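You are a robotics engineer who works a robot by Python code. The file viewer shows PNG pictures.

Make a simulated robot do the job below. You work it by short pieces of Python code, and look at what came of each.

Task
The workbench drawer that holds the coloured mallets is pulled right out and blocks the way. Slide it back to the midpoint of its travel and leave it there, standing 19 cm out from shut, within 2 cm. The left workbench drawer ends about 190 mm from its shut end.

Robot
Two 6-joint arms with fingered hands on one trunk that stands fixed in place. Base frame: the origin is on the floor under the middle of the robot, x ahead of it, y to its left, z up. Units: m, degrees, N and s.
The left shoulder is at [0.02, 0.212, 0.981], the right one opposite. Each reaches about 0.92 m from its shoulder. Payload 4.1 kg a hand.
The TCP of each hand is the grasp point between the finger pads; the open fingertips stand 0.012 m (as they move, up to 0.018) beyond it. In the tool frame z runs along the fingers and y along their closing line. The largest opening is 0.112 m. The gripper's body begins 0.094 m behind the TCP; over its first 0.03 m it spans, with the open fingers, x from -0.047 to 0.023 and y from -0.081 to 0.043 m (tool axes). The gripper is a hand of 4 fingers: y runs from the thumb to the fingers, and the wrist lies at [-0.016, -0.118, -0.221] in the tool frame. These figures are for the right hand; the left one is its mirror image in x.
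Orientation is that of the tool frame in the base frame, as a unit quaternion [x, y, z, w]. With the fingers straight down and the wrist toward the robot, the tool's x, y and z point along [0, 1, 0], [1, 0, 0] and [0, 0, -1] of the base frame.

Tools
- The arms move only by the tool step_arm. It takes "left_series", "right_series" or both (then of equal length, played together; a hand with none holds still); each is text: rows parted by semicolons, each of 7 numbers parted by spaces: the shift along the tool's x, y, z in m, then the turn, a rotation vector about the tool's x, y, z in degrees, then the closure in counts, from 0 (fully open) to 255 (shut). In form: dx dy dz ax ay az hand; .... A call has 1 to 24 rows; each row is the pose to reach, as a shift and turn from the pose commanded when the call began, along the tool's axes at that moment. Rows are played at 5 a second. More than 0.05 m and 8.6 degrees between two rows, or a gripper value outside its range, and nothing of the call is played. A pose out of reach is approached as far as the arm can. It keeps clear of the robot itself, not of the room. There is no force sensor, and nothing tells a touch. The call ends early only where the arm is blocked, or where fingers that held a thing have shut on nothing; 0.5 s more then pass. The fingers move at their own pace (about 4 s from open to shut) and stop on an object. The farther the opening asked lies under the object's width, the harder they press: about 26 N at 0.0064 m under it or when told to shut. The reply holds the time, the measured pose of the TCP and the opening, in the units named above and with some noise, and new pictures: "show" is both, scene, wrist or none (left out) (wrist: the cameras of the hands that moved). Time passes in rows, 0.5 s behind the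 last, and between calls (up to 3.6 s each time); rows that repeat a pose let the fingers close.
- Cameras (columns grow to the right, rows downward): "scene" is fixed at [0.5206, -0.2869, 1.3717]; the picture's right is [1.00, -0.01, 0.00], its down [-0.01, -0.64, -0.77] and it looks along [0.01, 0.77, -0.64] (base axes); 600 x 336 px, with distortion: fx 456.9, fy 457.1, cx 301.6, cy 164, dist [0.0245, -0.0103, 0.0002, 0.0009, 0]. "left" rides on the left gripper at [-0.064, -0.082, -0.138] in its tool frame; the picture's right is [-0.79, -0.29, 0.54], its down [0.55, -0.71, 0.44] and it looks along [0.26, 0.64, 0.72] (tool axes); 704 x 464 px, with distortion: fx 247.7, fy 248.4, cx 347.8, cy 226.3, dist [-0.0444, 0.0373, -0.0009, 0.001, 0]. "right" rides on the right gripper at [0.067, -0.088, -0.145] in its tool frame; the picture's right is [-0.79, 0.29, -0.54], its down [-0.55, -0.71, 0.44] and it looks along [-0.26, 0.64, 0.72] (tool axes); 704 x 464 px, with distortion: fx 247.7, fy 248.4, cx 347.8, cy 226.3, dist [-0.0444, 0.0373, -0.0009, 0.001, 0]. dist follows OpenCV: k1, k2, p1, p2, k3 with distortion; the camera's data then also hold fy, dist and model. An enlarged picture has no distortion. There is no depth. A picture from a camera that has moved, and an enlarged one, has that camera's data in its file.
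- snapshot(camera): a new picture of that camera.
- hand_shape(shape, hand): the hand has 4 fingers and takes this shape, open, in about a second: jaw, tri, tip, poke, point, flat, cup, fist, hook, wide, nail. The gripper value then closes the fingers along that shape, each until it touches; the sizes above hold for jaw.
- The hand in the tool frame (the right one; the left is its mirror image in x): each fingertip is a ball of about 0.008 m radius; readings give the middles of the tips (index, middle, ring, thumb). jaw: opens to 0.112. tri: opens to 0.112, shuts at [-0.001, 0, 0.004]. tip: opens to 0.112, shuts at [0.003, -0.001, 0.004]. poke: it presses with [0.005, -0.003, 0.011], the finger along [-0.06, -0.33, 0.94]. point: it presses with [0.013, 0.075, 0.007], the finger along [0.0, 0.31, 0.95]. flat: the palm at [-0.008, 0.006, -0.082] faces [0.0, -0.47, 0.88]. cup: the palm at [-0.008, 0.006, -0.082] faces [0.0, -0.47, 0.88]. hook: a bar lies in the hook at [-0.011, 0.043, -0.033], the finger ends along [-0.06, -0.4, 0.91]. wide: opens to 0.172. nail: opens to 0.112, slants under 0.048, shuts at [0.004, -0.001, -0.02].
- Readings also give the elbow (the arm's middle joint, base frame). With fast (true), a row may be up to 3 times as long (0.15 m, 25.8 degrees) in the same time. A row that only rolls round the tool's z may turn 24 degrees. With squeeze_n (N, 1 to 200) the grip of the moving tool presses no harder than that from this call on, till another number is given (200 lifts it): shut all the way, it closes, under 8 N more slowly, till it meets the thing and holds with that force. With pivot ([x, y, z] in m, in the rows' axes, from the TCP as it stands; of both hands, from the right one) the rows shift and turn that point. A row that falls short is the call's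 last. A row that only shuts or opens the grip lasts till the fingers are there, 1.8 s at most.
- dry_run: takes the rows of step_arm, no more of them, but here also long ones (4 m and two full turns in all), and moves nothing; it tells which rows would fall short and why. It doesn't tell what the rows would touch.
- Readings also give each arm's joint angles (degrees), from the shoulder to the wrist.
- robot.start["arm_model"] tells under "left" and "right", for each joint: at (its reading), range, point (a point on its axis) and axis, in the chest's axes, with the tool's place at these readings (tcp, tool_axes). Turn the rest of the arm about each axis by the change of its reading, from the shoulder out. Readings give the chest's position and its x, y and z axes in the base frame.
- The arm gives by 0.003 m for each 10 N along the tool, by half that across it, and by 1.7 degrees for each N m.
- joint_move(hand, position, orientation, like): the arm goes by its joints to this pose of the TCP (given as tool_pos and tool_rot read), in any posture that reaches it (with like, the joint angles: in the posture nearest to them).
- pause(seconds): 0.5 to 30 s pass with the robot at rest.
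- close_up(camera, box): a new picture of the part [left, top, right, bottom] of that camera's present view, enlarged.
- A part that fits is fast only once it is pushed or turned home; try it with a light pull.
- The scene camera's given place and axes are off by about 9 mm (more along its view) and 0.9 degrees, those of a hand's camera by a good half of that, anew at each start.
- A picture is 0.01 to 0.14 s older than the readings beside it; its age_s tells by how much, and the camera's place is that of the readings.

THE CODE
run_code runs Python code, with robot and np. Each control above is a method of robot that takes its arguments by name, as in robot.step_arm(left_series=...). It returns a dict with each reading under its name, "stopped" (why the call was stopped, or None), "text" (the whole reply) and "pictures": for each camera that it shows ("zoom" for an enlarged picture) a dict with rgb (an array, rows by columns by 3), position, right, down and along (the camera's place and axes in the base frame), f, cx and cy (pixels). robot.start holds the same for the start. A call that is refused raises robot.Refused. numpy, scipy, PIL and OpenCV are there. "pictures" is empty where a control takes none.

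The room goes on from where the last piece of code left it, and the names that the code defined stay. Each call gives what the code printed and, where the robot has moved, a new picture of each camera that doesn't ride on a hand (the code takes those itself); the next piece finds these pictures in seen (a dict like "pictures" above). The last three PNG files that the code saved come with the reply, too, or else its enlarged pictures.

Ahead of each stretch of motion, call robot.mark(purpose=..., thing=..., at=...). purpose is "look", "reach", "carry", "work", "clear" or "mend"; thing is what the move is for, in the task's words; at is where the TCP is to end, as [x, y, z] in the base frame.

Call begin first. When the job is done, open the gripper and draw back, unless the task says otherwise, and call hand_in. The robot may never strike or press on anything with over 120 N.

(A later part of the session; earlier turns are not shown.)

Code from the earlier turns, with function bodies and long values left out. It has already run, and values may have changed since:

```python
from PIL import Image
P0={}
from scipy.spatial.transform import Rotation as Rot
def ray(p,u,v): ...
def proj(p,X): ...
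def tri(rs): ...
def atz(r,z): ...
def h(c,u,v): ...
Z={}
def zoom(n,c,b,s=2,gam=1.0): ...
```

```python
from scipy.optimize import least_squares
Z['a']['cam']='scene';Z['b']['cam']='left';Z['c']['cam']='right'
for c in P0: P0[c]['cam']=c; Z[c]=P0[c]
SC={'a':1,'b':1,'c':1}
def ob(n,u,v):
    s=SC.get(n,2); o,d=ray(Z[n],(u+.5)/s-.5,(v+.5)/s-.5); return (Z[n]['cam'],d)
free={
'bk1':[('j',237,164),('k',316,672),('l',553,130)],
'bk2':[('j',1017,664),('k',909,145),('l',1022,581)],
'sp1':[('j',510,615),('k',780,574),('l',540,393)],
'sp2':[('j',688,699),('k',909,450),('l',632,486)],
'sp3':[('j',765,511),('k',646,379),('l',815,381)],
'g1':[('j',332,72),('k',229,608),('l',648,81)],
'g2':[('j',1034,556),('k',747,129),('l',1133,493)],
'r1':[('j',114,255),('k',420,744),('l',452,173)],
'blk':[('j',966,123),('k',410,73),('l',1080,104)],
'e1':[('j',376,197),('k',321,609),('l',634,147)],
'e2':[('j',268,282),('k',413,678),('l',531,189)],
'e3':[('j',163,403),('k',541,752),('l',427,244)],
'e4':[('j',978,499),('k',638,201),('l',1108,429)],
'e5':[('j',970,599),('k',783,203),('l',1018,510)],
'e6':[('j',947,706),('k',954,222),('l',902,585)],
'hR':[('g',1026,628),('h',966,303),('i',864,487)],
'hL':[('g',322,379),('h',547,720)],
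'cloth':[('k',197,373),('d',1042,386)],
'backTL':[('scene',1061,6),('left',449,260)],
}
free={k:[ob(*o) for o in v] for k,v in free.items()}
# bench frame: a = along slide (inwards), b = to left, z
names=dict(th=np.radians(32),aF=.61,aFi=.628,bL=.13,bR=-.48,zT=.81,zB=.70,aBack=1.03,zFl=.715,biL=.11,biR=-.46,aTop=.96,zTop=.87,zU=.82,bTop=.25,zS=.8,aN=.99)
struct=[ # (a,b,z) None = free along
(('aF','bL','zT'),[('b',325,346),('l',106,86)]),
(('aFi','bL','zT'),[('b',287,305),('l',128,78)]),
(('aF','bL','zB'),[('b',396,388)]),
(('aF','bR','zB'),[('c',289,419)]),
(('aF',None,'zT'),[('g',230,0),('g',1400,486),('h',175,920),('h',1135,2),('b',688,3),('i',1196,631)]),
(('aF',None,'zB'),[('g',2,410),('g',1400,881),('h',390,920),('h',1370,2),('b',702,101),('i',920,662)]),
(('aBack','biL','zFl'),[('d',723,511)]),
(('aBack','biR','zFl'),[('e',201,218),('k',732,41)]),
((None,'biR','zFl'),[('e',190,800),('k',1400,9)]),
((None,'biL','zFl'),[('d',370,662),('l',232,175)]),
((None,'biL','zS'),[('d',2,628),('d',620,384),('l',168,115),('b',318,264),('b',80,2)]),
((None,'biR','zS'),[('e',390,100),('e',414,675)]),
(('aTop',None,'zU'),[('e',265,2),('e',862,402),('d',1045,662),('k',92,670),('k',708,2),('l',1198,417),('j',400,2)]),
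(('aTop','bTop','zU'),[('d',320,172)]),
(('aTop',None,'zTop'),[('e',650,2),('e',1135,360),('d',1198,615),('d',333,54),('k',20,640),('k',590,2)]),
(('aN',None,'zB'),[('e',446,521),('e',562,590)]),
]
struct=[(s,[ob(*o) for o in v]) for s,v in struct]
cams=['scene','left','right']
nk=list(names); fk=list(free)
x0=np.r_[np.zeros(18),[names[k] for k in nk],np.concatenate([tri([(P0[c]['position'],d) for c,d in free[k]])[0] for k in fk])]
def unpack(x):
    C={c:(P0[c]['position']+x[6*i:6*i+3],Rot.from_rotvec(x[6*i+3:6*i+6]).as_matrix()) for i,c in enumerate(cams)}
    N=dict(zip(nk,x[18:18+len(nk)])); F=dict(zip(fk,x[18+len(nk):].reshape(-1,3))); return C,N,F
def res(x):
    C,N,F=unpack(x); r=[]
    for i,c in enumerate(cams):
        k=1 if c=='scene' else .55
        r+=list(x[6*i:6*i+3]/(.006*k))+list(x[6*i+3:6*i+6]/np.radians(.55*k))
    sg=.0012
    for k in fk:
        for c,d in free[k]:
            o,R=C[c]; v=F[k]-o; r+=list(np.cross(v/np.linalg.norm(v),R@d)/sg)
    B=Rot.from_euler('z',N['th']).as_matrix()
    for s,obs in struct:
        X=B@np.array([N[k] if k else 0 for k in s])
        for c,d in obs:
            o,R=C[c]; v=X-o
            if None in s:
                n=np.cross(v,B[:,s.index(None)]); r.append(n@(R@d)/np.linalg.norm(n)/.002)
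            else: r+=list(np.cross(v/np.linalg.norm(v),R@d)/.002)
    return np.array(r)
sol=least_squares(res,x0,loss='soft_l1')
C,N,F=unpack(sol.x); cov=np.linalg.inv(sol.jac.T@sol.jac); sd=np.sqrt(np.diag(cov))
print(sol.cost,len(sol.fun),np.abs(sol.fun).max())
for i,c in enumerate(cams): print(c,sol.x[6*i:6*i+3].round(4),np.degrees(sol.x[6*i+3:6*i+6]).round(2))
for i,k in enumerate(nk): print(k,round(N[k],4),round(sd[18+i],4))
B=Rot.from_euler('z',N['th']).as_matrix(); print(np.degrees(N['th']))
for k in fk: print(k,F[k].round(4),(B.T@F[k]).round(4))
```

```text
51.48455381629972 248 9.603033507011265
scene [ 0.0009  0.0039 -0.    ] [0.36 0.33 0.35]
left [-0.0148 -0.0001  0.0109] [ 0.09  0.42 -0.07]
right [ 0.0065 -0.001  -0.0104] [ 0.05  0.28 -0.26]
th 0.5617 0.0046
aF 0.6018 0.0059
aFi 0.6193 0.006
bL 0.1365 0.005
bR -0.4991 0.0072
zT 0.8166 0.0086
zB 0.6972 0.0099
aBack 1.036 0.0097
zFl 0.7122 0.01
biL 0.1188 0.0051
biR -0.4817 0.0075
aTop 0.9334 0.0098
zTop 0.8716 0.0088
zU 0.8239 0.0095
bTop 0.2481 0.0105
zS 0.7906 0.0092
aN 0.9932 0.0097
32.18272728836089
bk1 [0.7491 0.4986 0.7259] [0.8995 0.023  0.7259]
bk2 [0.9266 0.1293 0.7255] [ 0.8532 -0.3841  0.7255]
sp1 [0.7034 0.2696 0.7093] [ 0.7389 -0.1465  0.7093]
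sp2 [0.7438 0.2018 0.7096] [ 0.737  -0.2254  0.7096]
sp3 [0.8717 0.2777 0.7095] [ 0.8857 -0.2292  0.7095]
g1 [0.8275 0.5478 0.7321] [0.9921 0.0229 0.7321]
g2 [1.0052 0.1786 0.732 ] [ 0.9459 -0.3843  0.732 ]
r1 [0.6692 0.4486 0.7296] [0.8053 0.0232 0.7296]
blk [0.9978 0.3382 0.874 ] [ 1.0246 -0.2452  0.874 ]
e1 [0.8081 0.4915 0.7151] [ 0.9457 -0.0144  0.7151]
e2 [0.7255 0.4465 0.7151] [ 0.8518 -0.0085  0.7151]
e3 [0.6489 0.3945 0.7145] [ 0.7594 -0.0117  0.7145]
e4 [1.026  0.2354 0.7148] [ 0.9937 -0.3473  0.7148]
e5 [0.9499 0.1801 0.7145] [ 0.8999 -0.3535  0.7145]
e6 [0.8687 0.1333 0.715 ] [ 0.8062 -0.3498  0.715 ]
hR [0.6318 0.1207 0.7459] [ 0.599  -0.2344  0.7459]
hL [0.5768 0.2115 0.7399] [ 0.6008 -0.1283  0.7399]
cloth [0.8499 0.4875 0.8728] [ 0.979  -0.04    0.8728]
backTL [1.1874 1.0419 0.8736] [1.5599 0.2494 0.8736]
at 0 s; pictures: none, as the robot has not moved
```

```python
def report(x):
    C,N,F=unpack(x);B=Rot.from_euler('z',N['th']).as_matrix()
    for k in fk:
        print(k,[(c,round(1000*np.linalg.norm(np.cross((F[k]-C[c][0])/np.linalg.norm(F[k]-C[c][0]),C[c][1]@d)),1)) for c,d in free[k]])
    for s,obs in struct:
        X=B@np.array([N[k] if k else 0 for k in s]);out=[]
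        for c,d in obs:
            o,R=C[c]; v=X-o
            if None in s:
                n=np.cross(v,B[:,s.index(None)]); e=n@(R@d)/np.linalg.norm(n)
            else: e=np.linalg.norm(np.cross(v/np.linalg.norm(v),R@d))
            out.append((c,round(1000*float(e),1)))
        print(s,out)
np.set_printoptions(legacy='1.25',suppress=True)
report(sol.x)
# fingertips in the pictures
S=robot.start
for hnd in ['left','right']:
    R=Rot.from_quat(S[hnd+'_tool_rot']).as_matrix(); T=np.array(S[hnd+'_tool_pos'])+np.array(S[hnd+'_fingertips'])@R.T
    print(hnd,'own',(proj(P0[hnd],T)*2+.5).round(0).tolist(),'scene',(proj(P0['scene'],T)*2+.5).round(0).tolist())
    print(R.T@(P0[hnd]['position']-S[hnd+'_tool_pos']))
```

```text
bk1 [('right', 0.4), ('left', 0.4), ('scene', 0.2)]
bk2 [('right', 0.1), ('left', 0.0), ('scene', 0.1)]
sp1 [('right', 0.5), ('left', 0.2), ('scene', 0.5)]
sp2 [('right', 0.4), ('left', 0.2), ('scene', 0.5)]
sp3 [('right', 0.3), ('left', 0.6), ('scene', 0.7)]
g1 [('right', 0.4), ('left', 0.4), ('scene', 0.3)]
g2 [('right', 0.9), ('left', 0.6), ('scene', 0.6)]
r1 [('right', 0.6), ('left', 0.2), ('scene', 0.8)]
blk [('right', 0.6), ('left', 1.0), ('scene', 0.4)]
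e1 [('right', 0.7), ('left', 0.5), ('scene', 0.3)]
e2 [('right', 0.1), ('left', 0.5), ('scene', 0.7)]
e3 [('right', 0.4), ('left', 0.2), ('scene', 1.1)]
e4 [('right', 0.5), ('left', 0.9), ('scene', 0.3)]
e5 [('right', 0.4), ('left', 0.2), ('scene', 0.6)]
e6 [('right', 0.3), ('left', 0.8), ('scene', 1.0)]
hR [('right', 1.8), ('left', 6.8), ('scene', 0.7)]
hL [('right', 0.5), ('left', 0.6)]
cloth [('left', 0.1), ('scene', 0.2)]
backTL [('scene', 0.3), ('left', 0.2)]
('aF', 'bL', 'zT') [('left', 0.5), ('scene', 1.0)]
('aFi', 'bL', 'zT') [('left', 0.1), ('scene', 0.5)]
('aF', 'bL', 'zB') [('left', 1.2)]
('aF', 'bR', 'zB') [('right', 0.1)]
('aF', None, 'zT') [('right', 0.7), ('right', 0.4), ('left', -1.0), ('left', 0.2), ('left', -1.9), ('scene', 0.2)]
('aF', None, 'zB') [('right', -0.3), ('right', -0.4), ('left', 0.3), ('left', 0.2), ('left', 1.3), ('scene', -0.5)]
('aBack', 'biL', 'zFl') [('scene', 0.8)]
('aBack', 'biR', 'zFl') [('right', 0.4), ('left', 0.8)]
(None, 'biR', 'zFl') [('right', 0.7), ('left', -1.5)]
(None, 'biL', 'zFl') [('scene', 0.4), ('scene', -0.6)]
(None, 'biL', 'zS') [('scene', -0.3), ('scene', -0.5), ('scene', 1.1), ('left', -2.3), ('left', 19.2)]
(None, 'biR', 'zS') [('right', -0.0), ('right', 0.2)]
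('aTop', None, 'zU') [('right', 0.6), ('right', 1.5), ('scene', 0.4), ('left', -0.1), ('left', 1.3), ('scene', -9.5), ('right', -19.0)]
('aTop', 'bTop', 'zU') [('scene', 1.5)]
('aTop', None, 'zTop') [('right', 0.3), ('right', -0.4), ('scene', -3.2), ('scene', 1.6), ('left', -1.3), ('left', 5.8)]
('aN', None, 'zB') [('right', -0.0), ('right', 0.0)]
left own [[682.0, 425.0], [639.0, 452.0], [594.0, 478.0], [768.0, 768.0]] scene [[591.0, 128.0], [585.0, 115.0], [577.0, 101.0], [449.0, 139.0]]
[-0.06439102 -0.08288103 -0.13880594]
right own [[710.0, 429.0], [749.0, 456.0], [792.0, 477.0], [629.0, 752.0]] scene [[726.0, 539.0], [744.0, 571.0], [765.0, 601.0], [509.0, 616.0]]
[ 0.06700177 -0.08770805 -0.14683845]
at 0 s; pictures: none, as the robot has not moved
```

```python
free['hR']=[free['hR'][0],free['hR'][2]]
struct[10]=(struct[10][0],struct[10][1][:4]); struct[12]=(struct[12][0],struct[12][1][:5]); struct[14]=(struct[14][0],struct[14][1][:5])
sol=least_squares(res,sol.x)
C,N,F=unpack(sol.x); cov=np.linalg.inv(sol.jac.T@sol.jac); sd=np.sqrt(np.diag(cov))
print(sol.cost,len(sol.fun),np.abs(sol.fun).max())
for i,c in enumerate(cams): print(c,sol.x[6*i:6*i+3].round(4),np.degrees(sol.x[6*i+3:6*i+6]).round(2))
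for i,k in enumerate(nk): print(k,round(N[k],4),round(sd[18+i],4))
B=Rot.from_euler('z',N['th']).as_matrix(); print(np.degrees(N['th']),N['aN']-N['aF'])
for k in ['hL','hR','sp1','sp2','bk1','bk2']: print(k,F[k].round(4),(B.T@F[k]).round(4))
for hnd in ['left','right']: print(hnd,(B.T@S[hnd+'_tool_pos']).round(3))
zoom('m','right',[380,150,450,260],gam=.6)
zoom('n','left',[290,190,440,310],gam=.7)
```

```text
30.03114088519983 241 3.039957076002008
scene [ 0.003   0.0051 -0.0004] [0.26 0.27 0.23]
left [-0.01   -0.0015  0.0098] [-0.05  0.36 -0.16]
right [ 0.0091 -0.     -0.0097] [-0.16  0.21 -0.47]
th 0.561 0.0038
aF 0.6044 0.003
aFi 0.6218 0.0031
bL 0.1321 0.0038
bR -0.5025 0.0059
zT 0.8171 0.0041
zB 0.6976 0.0053
aBack 1.0381 0.0071
zFl 0.7127 0.0053
biL 0.1152 0.0038
biR -0.4857 0.0061
aTop 0.928 0.0071
zTop 0.8755 0.0046
zU 0.8298 0.0051
bTop 0.2355 0.0083
zS 0.7907 0.0046
aN 0.9966 0.0073
32.142422282761665 0.3921905619710879
hL [0.5801 0.2098 0.7419] [ 0.6028 -0.131   0.7419]
hR [0.6351 0.12   0.7449] [ 0.6016 -0.2363  0.7449]
sp1 [0.7065 0.2672 0.711 ] [ 0.7404 -0.1496  0.711 ]
sp2 [0.7467 0.1996 0.7113] [ 0.7385 -0.2282  0.7113]
bk1 [0.7524 0.4949 0.7271] [0.9004 0.0187 0.7271]
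bk2 [0.929  0.1271 0.7273] [ 0.8542 -0.3867  0.7273]
left [0.626 0.144 0.983]
right [ 0.453 -0.285  0.956]
m 1032.4 70.1 319.3
n 946.2 285.6 138.9
at 0 s; pictures: zm.png, zn.png
```

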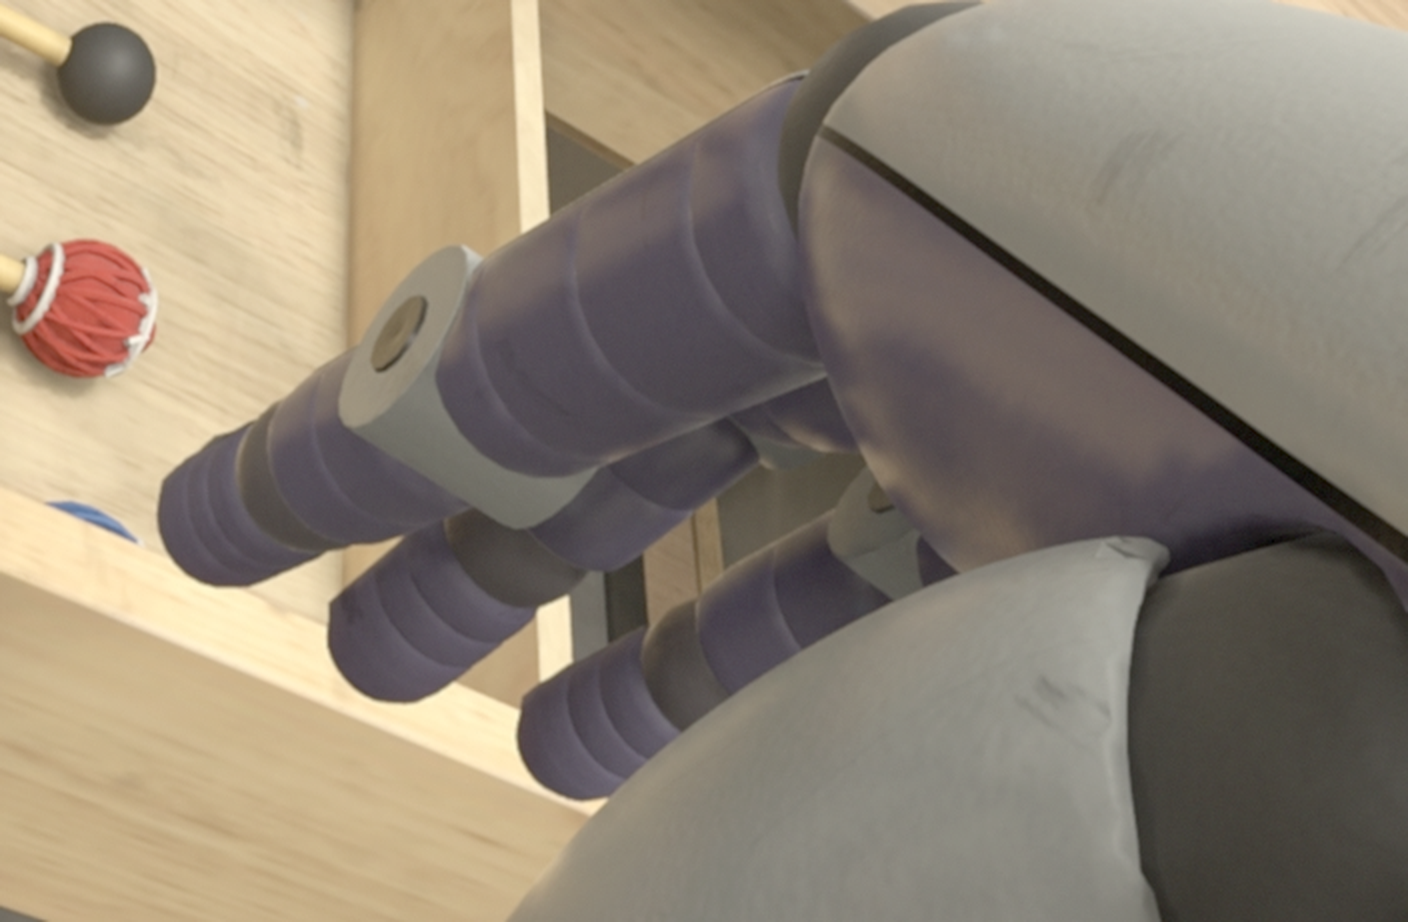

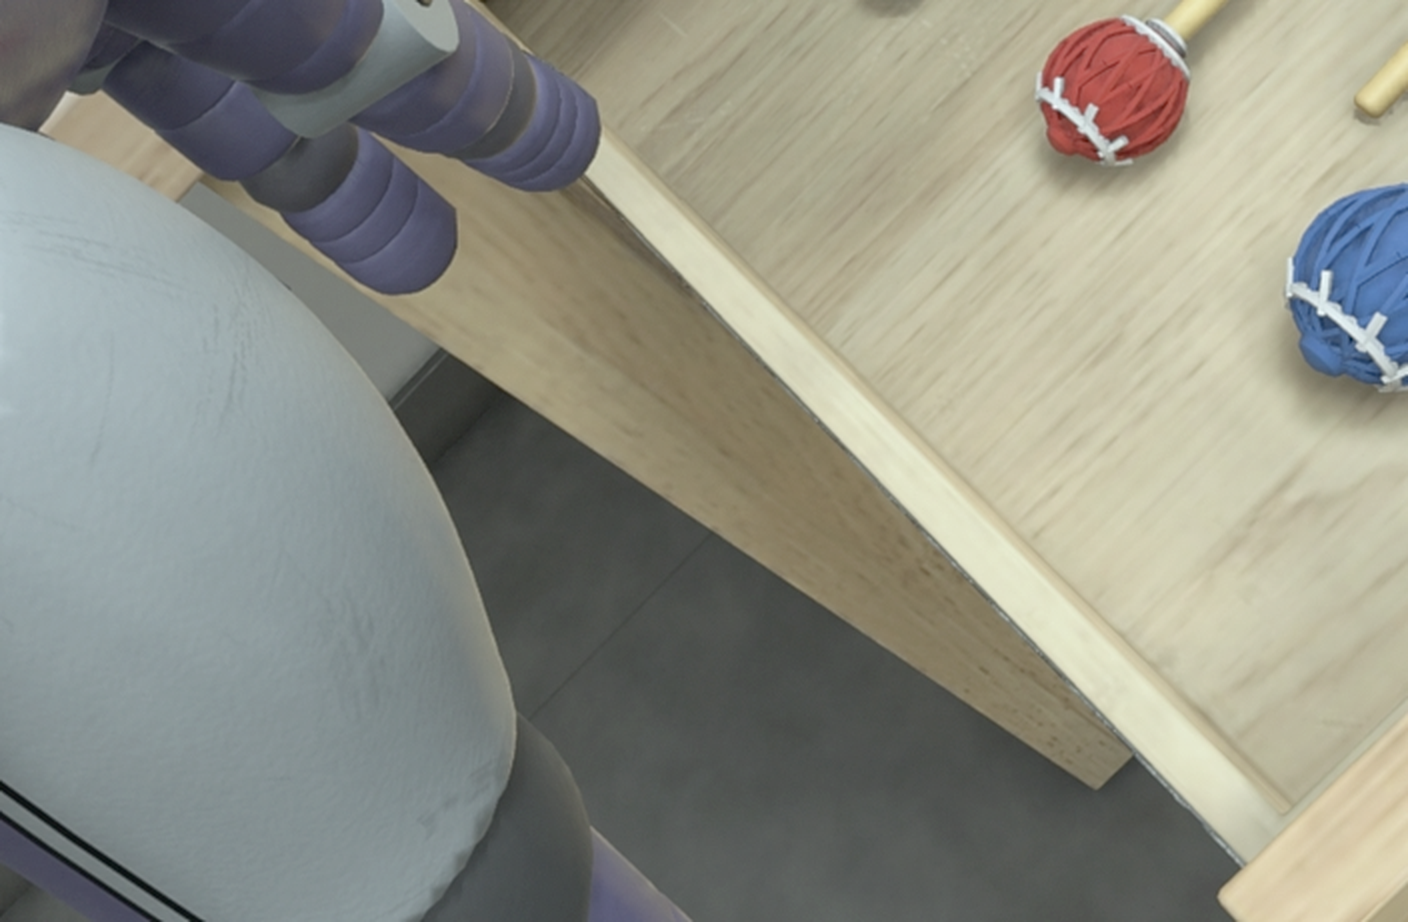

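```python
names2=dict(N); names2.update(aLeg=.98,bLeg=.2,z0=0.)
Fx=np.concatenate([F[k] for k in fk]); nk=list(names2)
struct+= [(('aLeg','bLeg',None),[ob('d',465,272),ob('d',448,426),ob('n',200,182),ob('n',600,458)]),(('aLeg','bLeg','z0'),[ob('n',1097,790)])]
x1=np.r_[sol.x[:18],[names2[k] for k in nk],Fx]
def res2(x): return np.r_[res(x),x[18+nk.index('z0')]/.001]
sol=least_squares(res2,x1)
C,N,F=unpack(sol.x); cov=np.linalg.inv(sol.jac.T@sol.jac); sd=np.sqrt(np.diag(cov))
print(sol.cost,np.abs(sol.fun).max())
for i,c in enumerate(cams): print(c,sol.x[6*i:6*i+3].round(4),np.degrees(sol.x[6*i+3:6*i+6]).round(2))
print({k:round(N[k],4) for k in nk})
B=Rot.from_euler('z',N['th']).as_matrix(); print(np.degrees(N['th']),N['aN']-N['aF'],N['aLeg']-N['aF'])
def axes(p): return np.stack([p['right'],p['down'],p['along']],1)
def corr(p,c):
    A0=axes(P0[c]); A=axes(p); dp=A0.T@(C[c][0]-P0[c]['position']); dR=A0.T@C[c][1]@A0
    q=dict(p); q['position']=p['position']+A@dp; An=A@dR; q['right'],q['down'],q['along']=An.T; return q
from PIL import ImageDraw
tips=np.concatenate([np.array(S[h_+'_tool_pos'])+np.array(S[h_+'_fingertips'])@Rot.from_quat(S[h_+'_tool_rot']).as_matrix().T for h_ in ['left','right']])
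for c in cams:
    q=corr(P0[c],c); im=Image.fromarray(q['rgb']); im=im.resize((im.width*2,im.height*2),Image.LANCZOS); d=ImageDraw.Draw(im)
    for u,v in proj(q,tips if c=='scene' else tips[:4] if c=='left' else tips[4:])*2+.5: d.ellipse([u-4,v-4,u+4,v+4],outline='red',width=2)
    im.save(f'o{c}.png')
```

```text
31.356602456206094 3.113049868610736
scene [ 0.0031  0.007  -0.0018] [0.34 0.31 0.27]
left [-0.0099 -0.0027  0.0103] [ 0.02  0.36 -0.19]
right [ 0.009   0.0006 -0.0091] [-0.09  0.22 -0.47]
{'th': 0.5603, 'aF': 0.6035, 'aFi': 0.6208, 'bL': 0.1316, 'bR': -0.4988, 'zT': 0.8195, 'zB': 0.7008, 'aBack': 1.0343, 'zFl': 0.716, 'biL': 0.1149, 'biR': -0.4817, 'aTop': 0.9265, 'zTop': 0.8769, 'zU': 0.8312, 'bTop': 0.2366, 'zS': 0.7936, 'aN': 0.9929, 'aLeg': 0.9792, 'bLeg': 0.2114, 'z0': -0.0001}
32.10025173061137 0.38940097283545894 0.3756292772790226
at 0 s; pictures: oscene.png, oleft.png, oright.png
```

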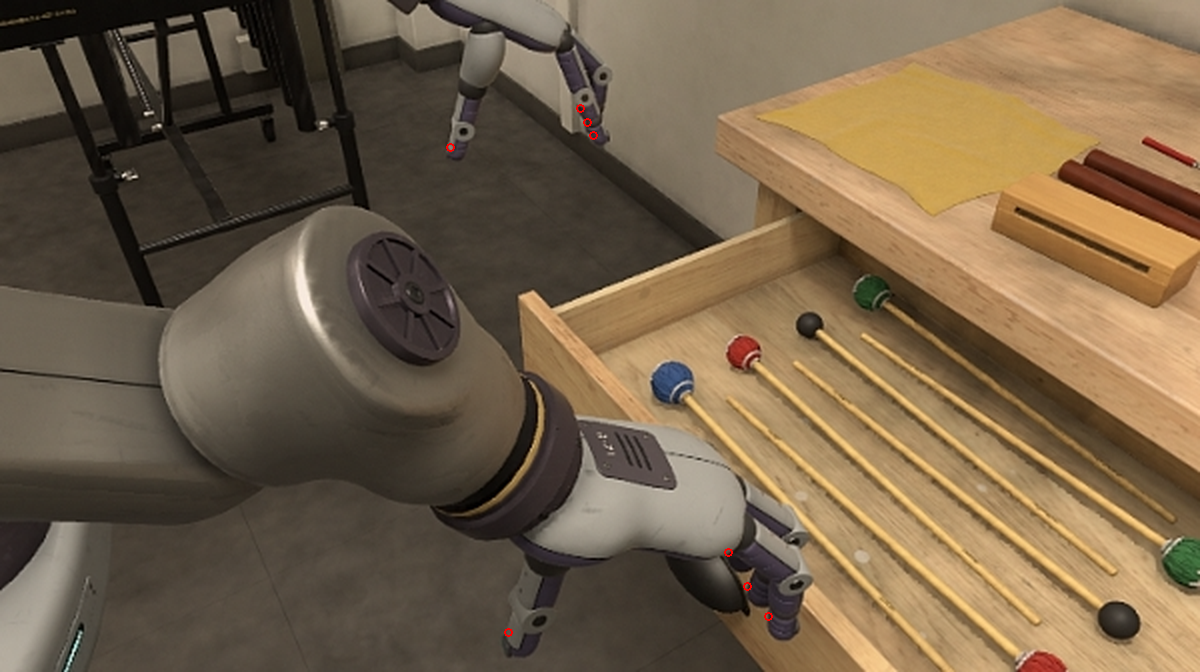

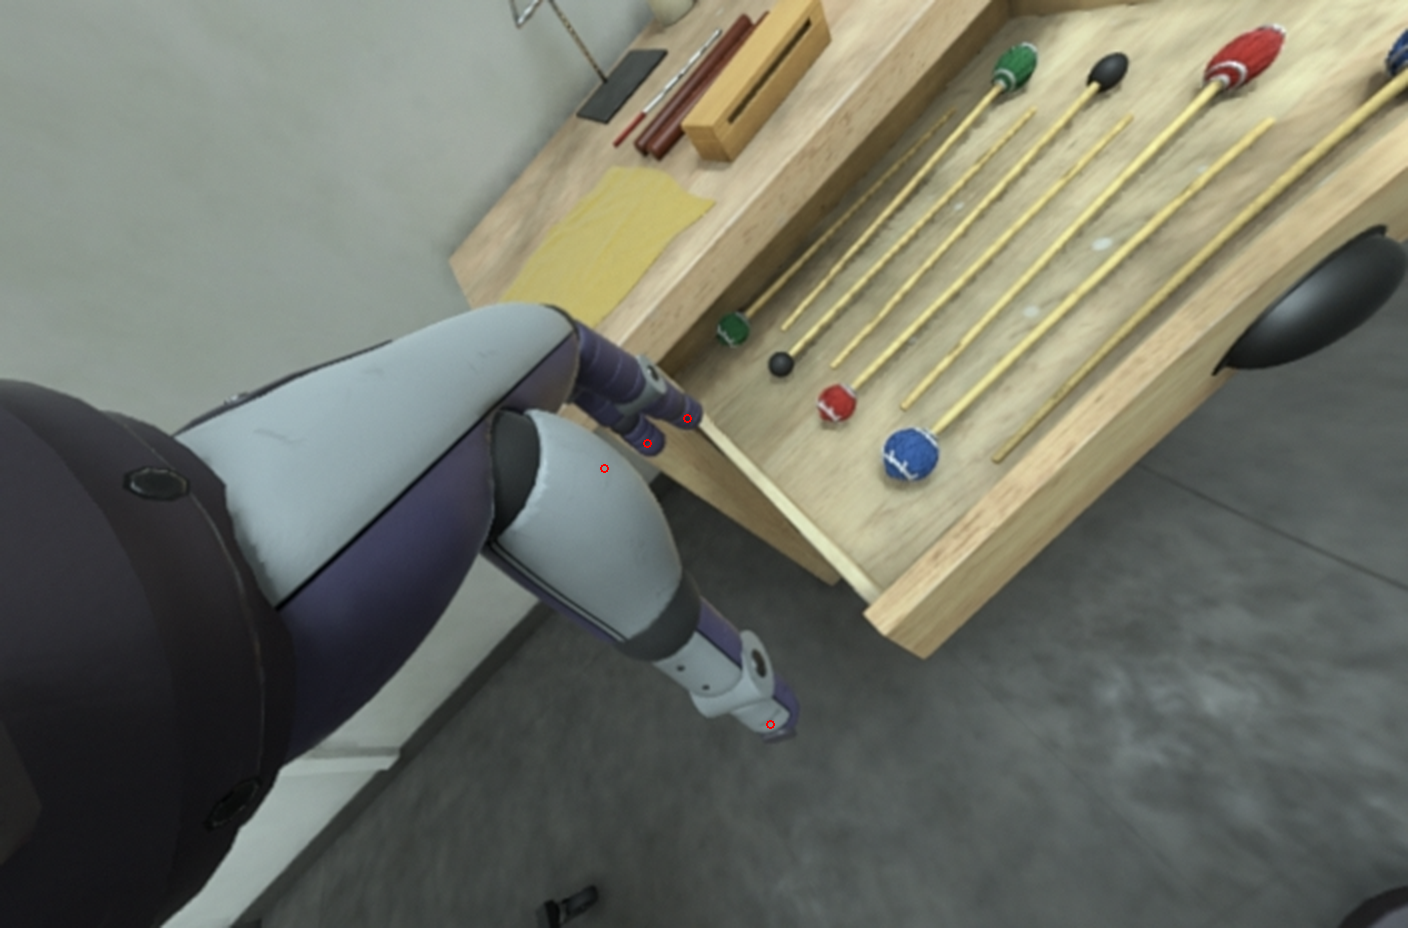

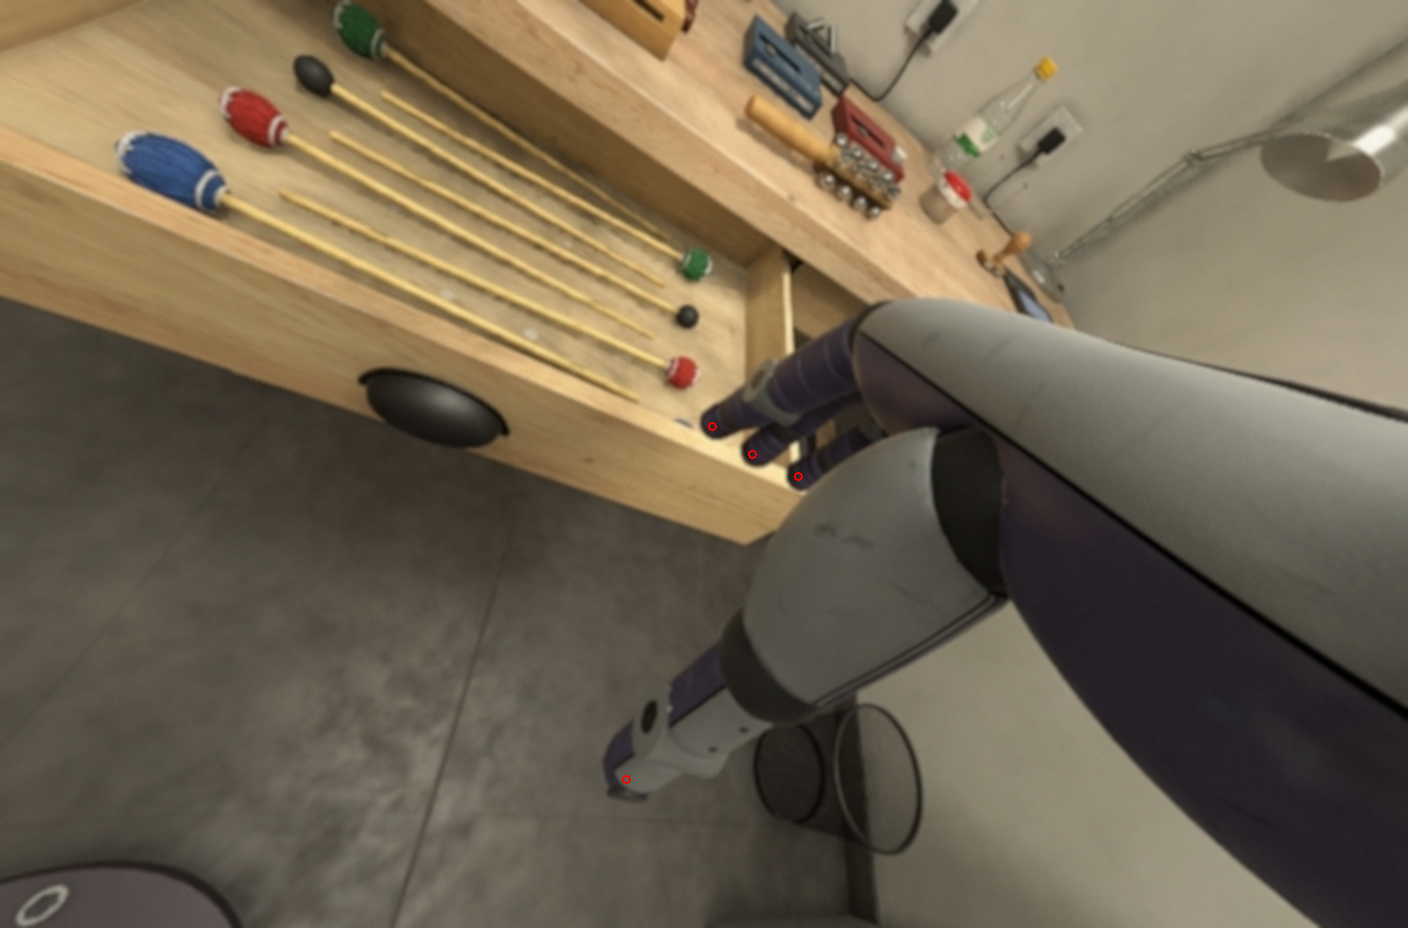

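```python
tipobs=[(7,ob('i',180,578)),(5,ob('i',897,425)),(6,ob('i',962,520)),(3,ob('a',68,73)),(0,ob('a',216,57)),
(4,ob('m',222,525)),(5,ob('m',393,638)),(6,ob('m',582,737)),(7,ob('right',627,775)),(0,ob('f',900,590)),(1,ob('f',708,725)),(3,ob('left',778,718))]
def res3(x):
    C,N,F=unpack(x); r=[]
    for i,(c,d) in tipobs: r+=list(np.cross(tips[i]-C[c][0],C[c][1]@d)/.002)
    return np.r_[res2(x),r]
sol=least_squares(res3,sol.x)
C,N,F=unpack(sol.x); print(sol.cost,np.abs(sol.fun).max())
for i,c in enumerate(cams): print(c,sol.x[6*i:6*i+3].round(4),np.degrees(sol.x[6*i+3:6*i+6]).round(2))
print({k:round(N[k],4) for k in nk})
B=Rot.from_euler('z',N['th']).as_matrix(); print(np.degrees(N['th']),N['aN']-N['aF'],N['aLeg']-N['aF'])

p0=np.array(S['left_tool_pos']); R0=Rot.from_quat(S['left_tool_rot'])
Rg=Rot.from_matrix(np.stack([B[:,1],B[:,0],[0,0,-1]],1))
aG=(N['aF']+N['aFi'])/2+.001
pg=B@np.array([aG,-.08,N['zT']-.022])
def rows(pc,Rc,L):
    return '; '.join(' '.join(f'{v:.5f}' for v in np.r_[Rc.inv().apply(p-pc),(Rc.inv()*R).as_rotvec(degrees=True)])+f' {int(round(g))}' for p,R,g in L)
sm=lambda t:(lambda t:t*t*(3-2*t))(np.clip(t,0,1))
c1=p0+(pg-p0)*np.array([.6,.6,.1]); c2=pg+np.array([0,0,.16])
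L1=[];n=14
for i in range(1,n+1):
    s=sm(i/n); p=(1-s)**3*p0+3*(1-s)**2*s*c1+3*(1-s)*s*s*c2+s**3*pg
    k=sm(i/9); L1.append((p,R0*Rot.from_rotvec(k*(R0.inv()*Rg).as_rotvec()),120*min(1,i/10)))
for p,R,g in L1: print((B.T@p).round(3),round(g))
pe=pg+B[:,0]*.192
print(robot.dry_run(left_series=rows(p0,R0,L1+[(pg+B[:,0]*.1,Rg,120),(pe,Rg,120),(pe+[0,0,.07],Rg,120),(pe+B@[-.1,.08,.17],Rg,120)]))['text'])
```

```text
37.401723236952066 3.7428058538416047
scene [-0.0028  0.0133 -0.0006] [0.21 0.3  0.15]
left [-0.0124 -0.0024  0.0123] [-0.04  0.46 -0.21]
right [ 0.0063  0.0017 -0.0075] [-0.01  0.3  -0.39]
{'th': 0.5596, 'aF': 0.6003, 'aFi': 0.6175, 'bL': 0.1334, 'bR': -0.4924, 'zT': 0.8232, 'zB': 0.7052, 'aBack': 1.0273, 'zFl': 0.7204, 'biL': 0.1167, 'biR': -0.4749, 'aTop': 0.9219, 'zTop': 0.8792, 'zU': 0.8338, 'bTop': 0.2386, 'zS': 0.7975, 'aN': 0.9863, 'aLeg': 0.9746, 'bLeg': 0.2132, 'z0': -0.0}
32.06488869164717 0.3860347309827932 0.3743198323163285
[0.625 0.139 0.982] 12
[0.624 0.123 0.98 ] 24
[0.622 0.099 0.977] 36
[0.62  0.071 0.972] 48
[0.618 0.04  0.966] 60
[0.616 0.009 0.958] 72
[ 0.614 -0.018  0.945] 84
[ 0.613 -0.041  0.928] 96
[ 0.611 -0.058  0.905] 108
[ 0.611 -0.07   0.879] 120
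[ 0.61  -0.076  0.852] 120
[ 0.61  -0.079  0.826] 120
[ 0.61  -0.08   0.808] 120
[ 0.61  -0.08   0.801] 120
every row is in reach
left fingertips at the last pose, as now bent (base frame): [[0.654, 0.396, 0.968], [0.642, 0.416, 0.968], [0.63, 0.436, 0.972], [0.539, 0.339, 0.97]]
at 0 s; pictures: scene
```

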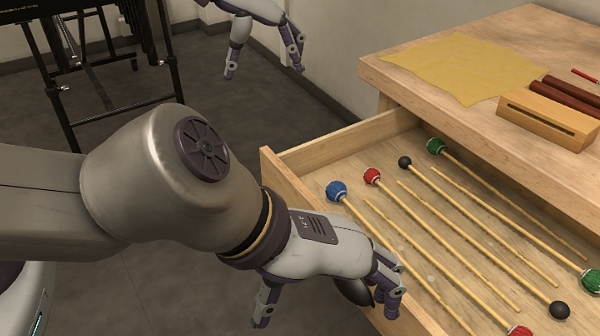

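```python
robot.mark(purpose='reach',thing='left workbench drawer',at=pg.round(4).tolist())
r=robot.step_arm(left_series=rows(p0,R0,L1),show='wrist'); print(r['text'])
def save(p,n):
    im=Image.fromarray(p['rgb']); im.resize((im.width*2,im.height*2),Image.LANCZOS).save(n)
save(r['pictures']['left'],'l1.png'); save(robot.snapshot(camera='right')['pictures']['right'],'r1.png')
zoom('o','scene',[230,90,400,230])
print((B.T@r['left_tool_pos']).round(4))
```

```text
time: 3.2
left_tool_pos: [0.5585, 0.2577, 0.8027]
left_tool_rot: [0.486, 0.874, 0.0, 0.002]
left_grip_width: 0.0584
left_shape: jaw
left_fingertips: [[-0.0091, 0.0373, 0.0044], [0.0111, 0.0382, 0.0034], [0.0313, 0.0384, -0.0003], [0.0001, -0.0376, 0.003]]
left_joint angles: [1.7, 36.8, 0.0, 124.6, -118.3, 39.2, 136.5]
left_elbow: [0.2724, 0.3144, 1.2371]
right_tool_pos: [0.5352, -0.0008, 0.9559]
right_tool_rot: [0.593, 0.806, -0.001, 0.0]
right_grip_width: 0.1118
right_shape: jaw
right_fingertips: [[0.0113, 0.0631, 0.0038], [-0.0111, 0.0639, 0.0044], [-0.0338, 0.065, 0.0001], [-0.0007, -0.0638, 0.0017]]
right_joint angles: [-30.4, 30.6, 0.0, 113.8, -73.5, 23.4, 73.1]
right_elbow: [0.208, -0.2112, 1.3045]
left joints allow a turn about the tool's z of: [30.0, -120.0]
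chest position: [-0.0007, 0.0009, 0.9801]
chest axes: [[1.0, 0.0, 0.0], [0.0, 1.0, 0.0], [0.0, 0.0, 1.0]]
o 1084.3 268.3 175.4
[ 0.6101 -0.0781  0.8027]
at 3 s; pictures: scene, l1.png, r1.png, zo.png
```

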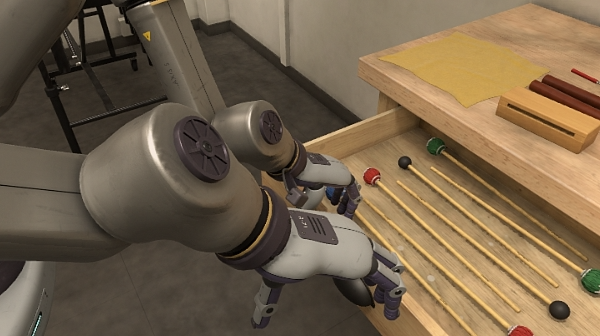

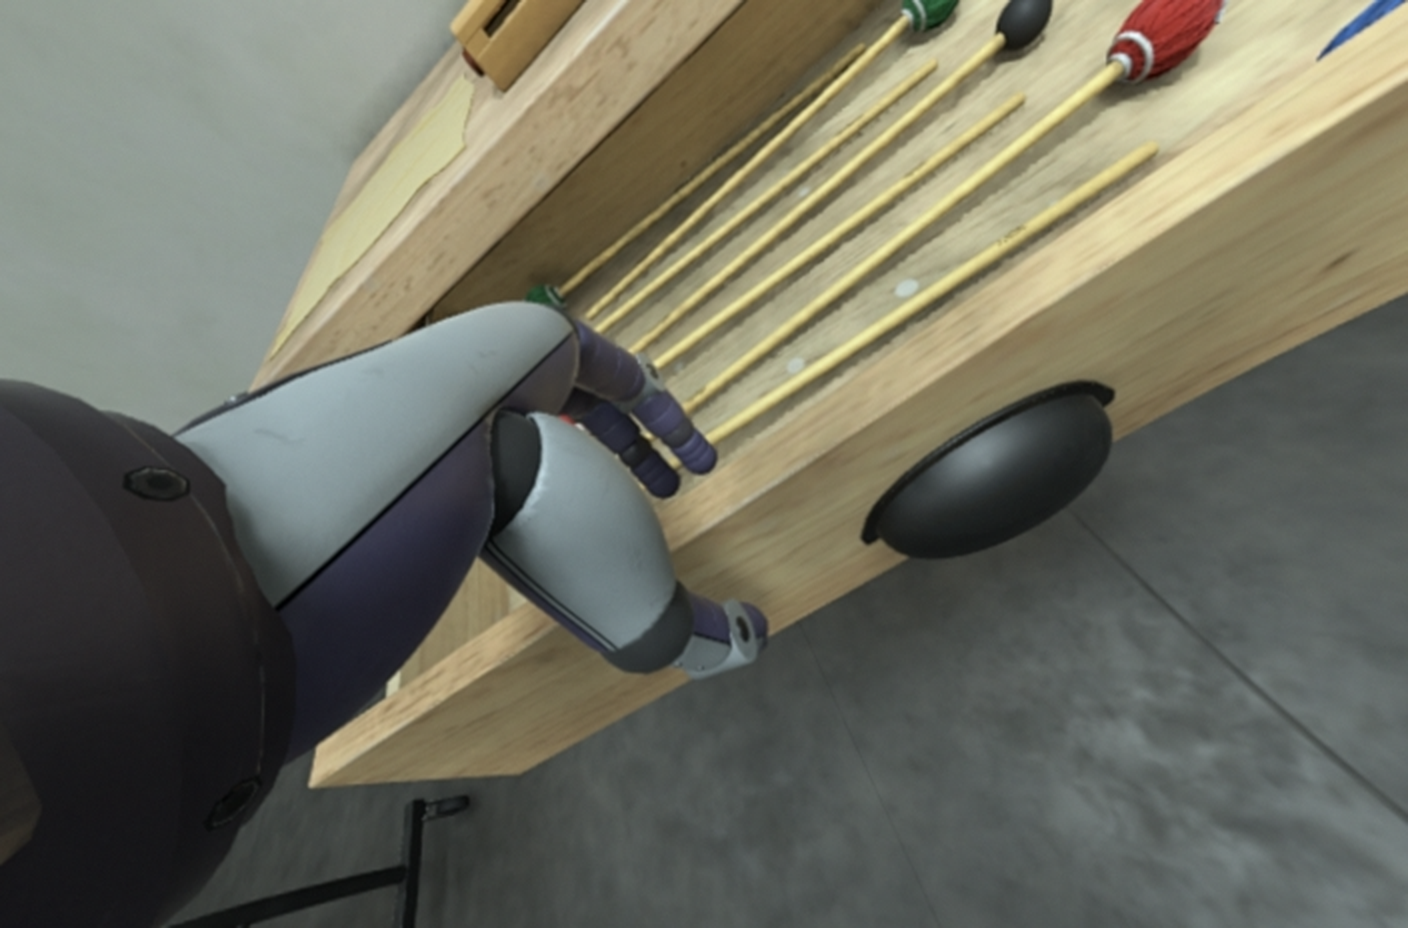

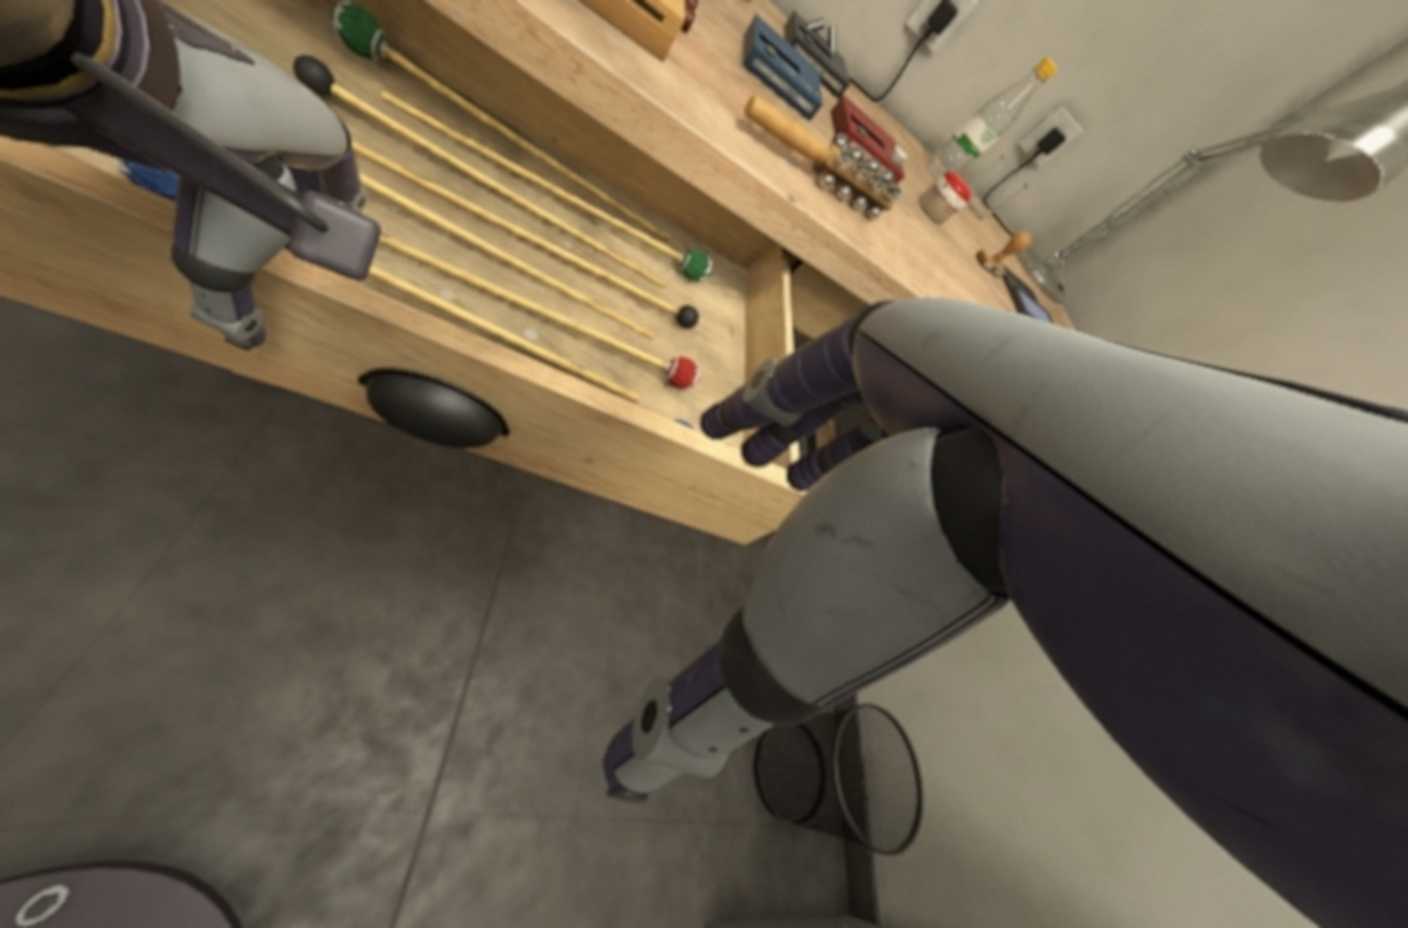

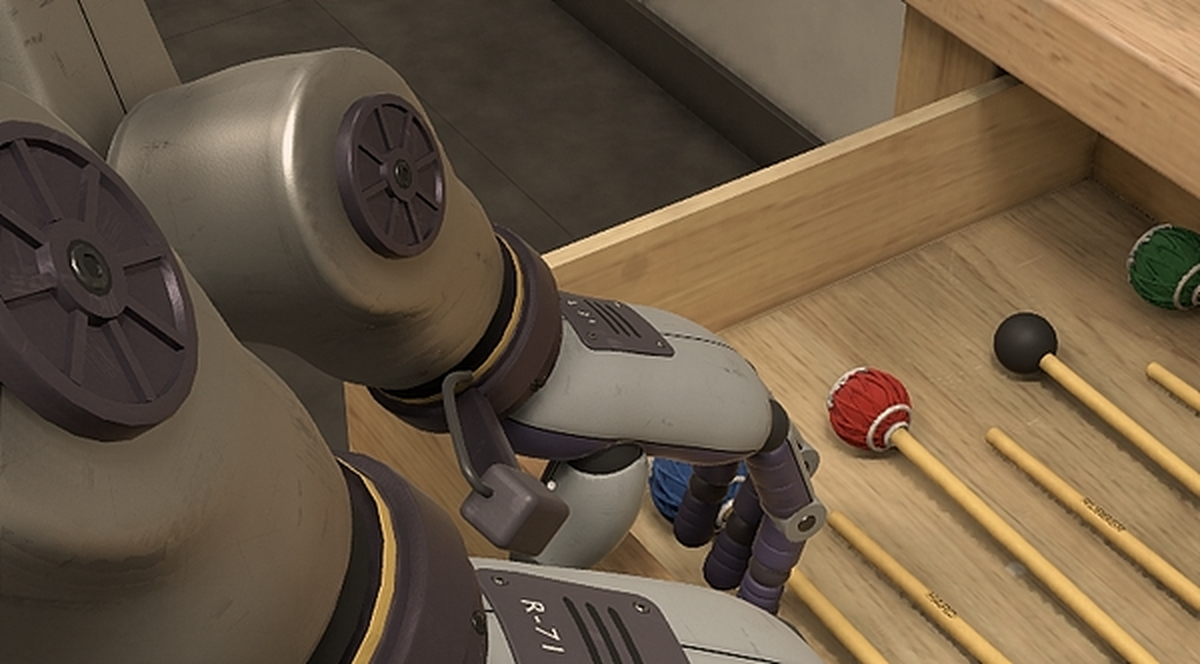

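```python
q=corr(robot.snapshot(camera='left')['pictures']['left'],'left'); q0=corr(P0['left'],'left')
for nm,X,uv in [('TL',B@[N['aF'],N['bL'],N['zT']],(309,787)),('BL',B@[N['aF'],N['bL'],N['zB']],(522,773)),('hL',F['hL'],(866,543)),('hR',F['hR'],(1112,402)),('sp1',F['sp1'],(796,365)),('sp2',F['sp2'],(906,288))]:
    print(nm,(proj(q,X)[0]*2+.5).round(1),uv)
print(robot.dry_run(left_series=rows(pg,Rg,[(pe,Rg,120)]))['text'])
```

```text
TL [301.2 793. ] (309, 787)
BL [517.7 777.4] (522, 773)
hL [869.9 544.3] (866, 543)
hR [1128.8  393.7] (1112, 402)
sp1 [796.3 364.5] (796, 365)
sp2 [908.5 286.4] (906, 288)
every row is in reach
left fingertips at the last pose, as now bent (base frame): [[0.757, 0.37, 0.799], [0.748, 0.387, 0.799], [0.737, 0.405, 0.803], [0.689, 0.338, 0.8]]
at 3 s; pictures: scene
```

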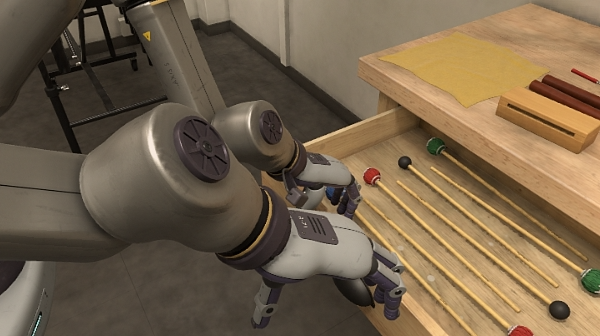

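```python
robot.mark(purpose='reach',thing='left workbench drawer',at=pg.round(4).tolist())
r=robot.step_arm(left_series='0 0 0 0 0 0 255',squeeze_n=22,show='wrist'); print(r['text'][:520],r['stopped'])
save(r['pictures']['left'],'l2.png'); print((B.T@r['left_tool_pos']).round(4))
zoom('g2','right',[150,150,290,250],gam=.8)
```

```text
time: 5.5
left_tool_pos: [0.5586, 0.2578, 0.8032]
left_tool_rot: [0.486, 0.874, 0.002, 0.002]
left_grip_width: 0.0226
left_shape: jaw
left_fingertips: [[-0.0078, 0.0189, 0.0039], [0.0106, 0.0182, 0.0044], [0.0296, 0.0186, 0.0003], [-0.0004, -0.019, 0.0034]]
left_joint angles: [1.7, 36.8, 0.0, 124.6, -118.5, 39.1, 136.4]
left_elbow: [0.2724, 0.3144, 1.2371]
right_tool_pos: [0.5352, -0.0008, 0.9558]
right_tool_rot: [0.593, 0.806, -0.001, 0.0]
right_grip_width: 0.1118
right_shape: jaw
right_fingertips: [[0.0113, 0.063 None
[ 0.6102 -0.0781  0.8032]
g2 1129.0 942.0 350.6
at 6 s; pictures: scene, l2.png, zg2.png
```

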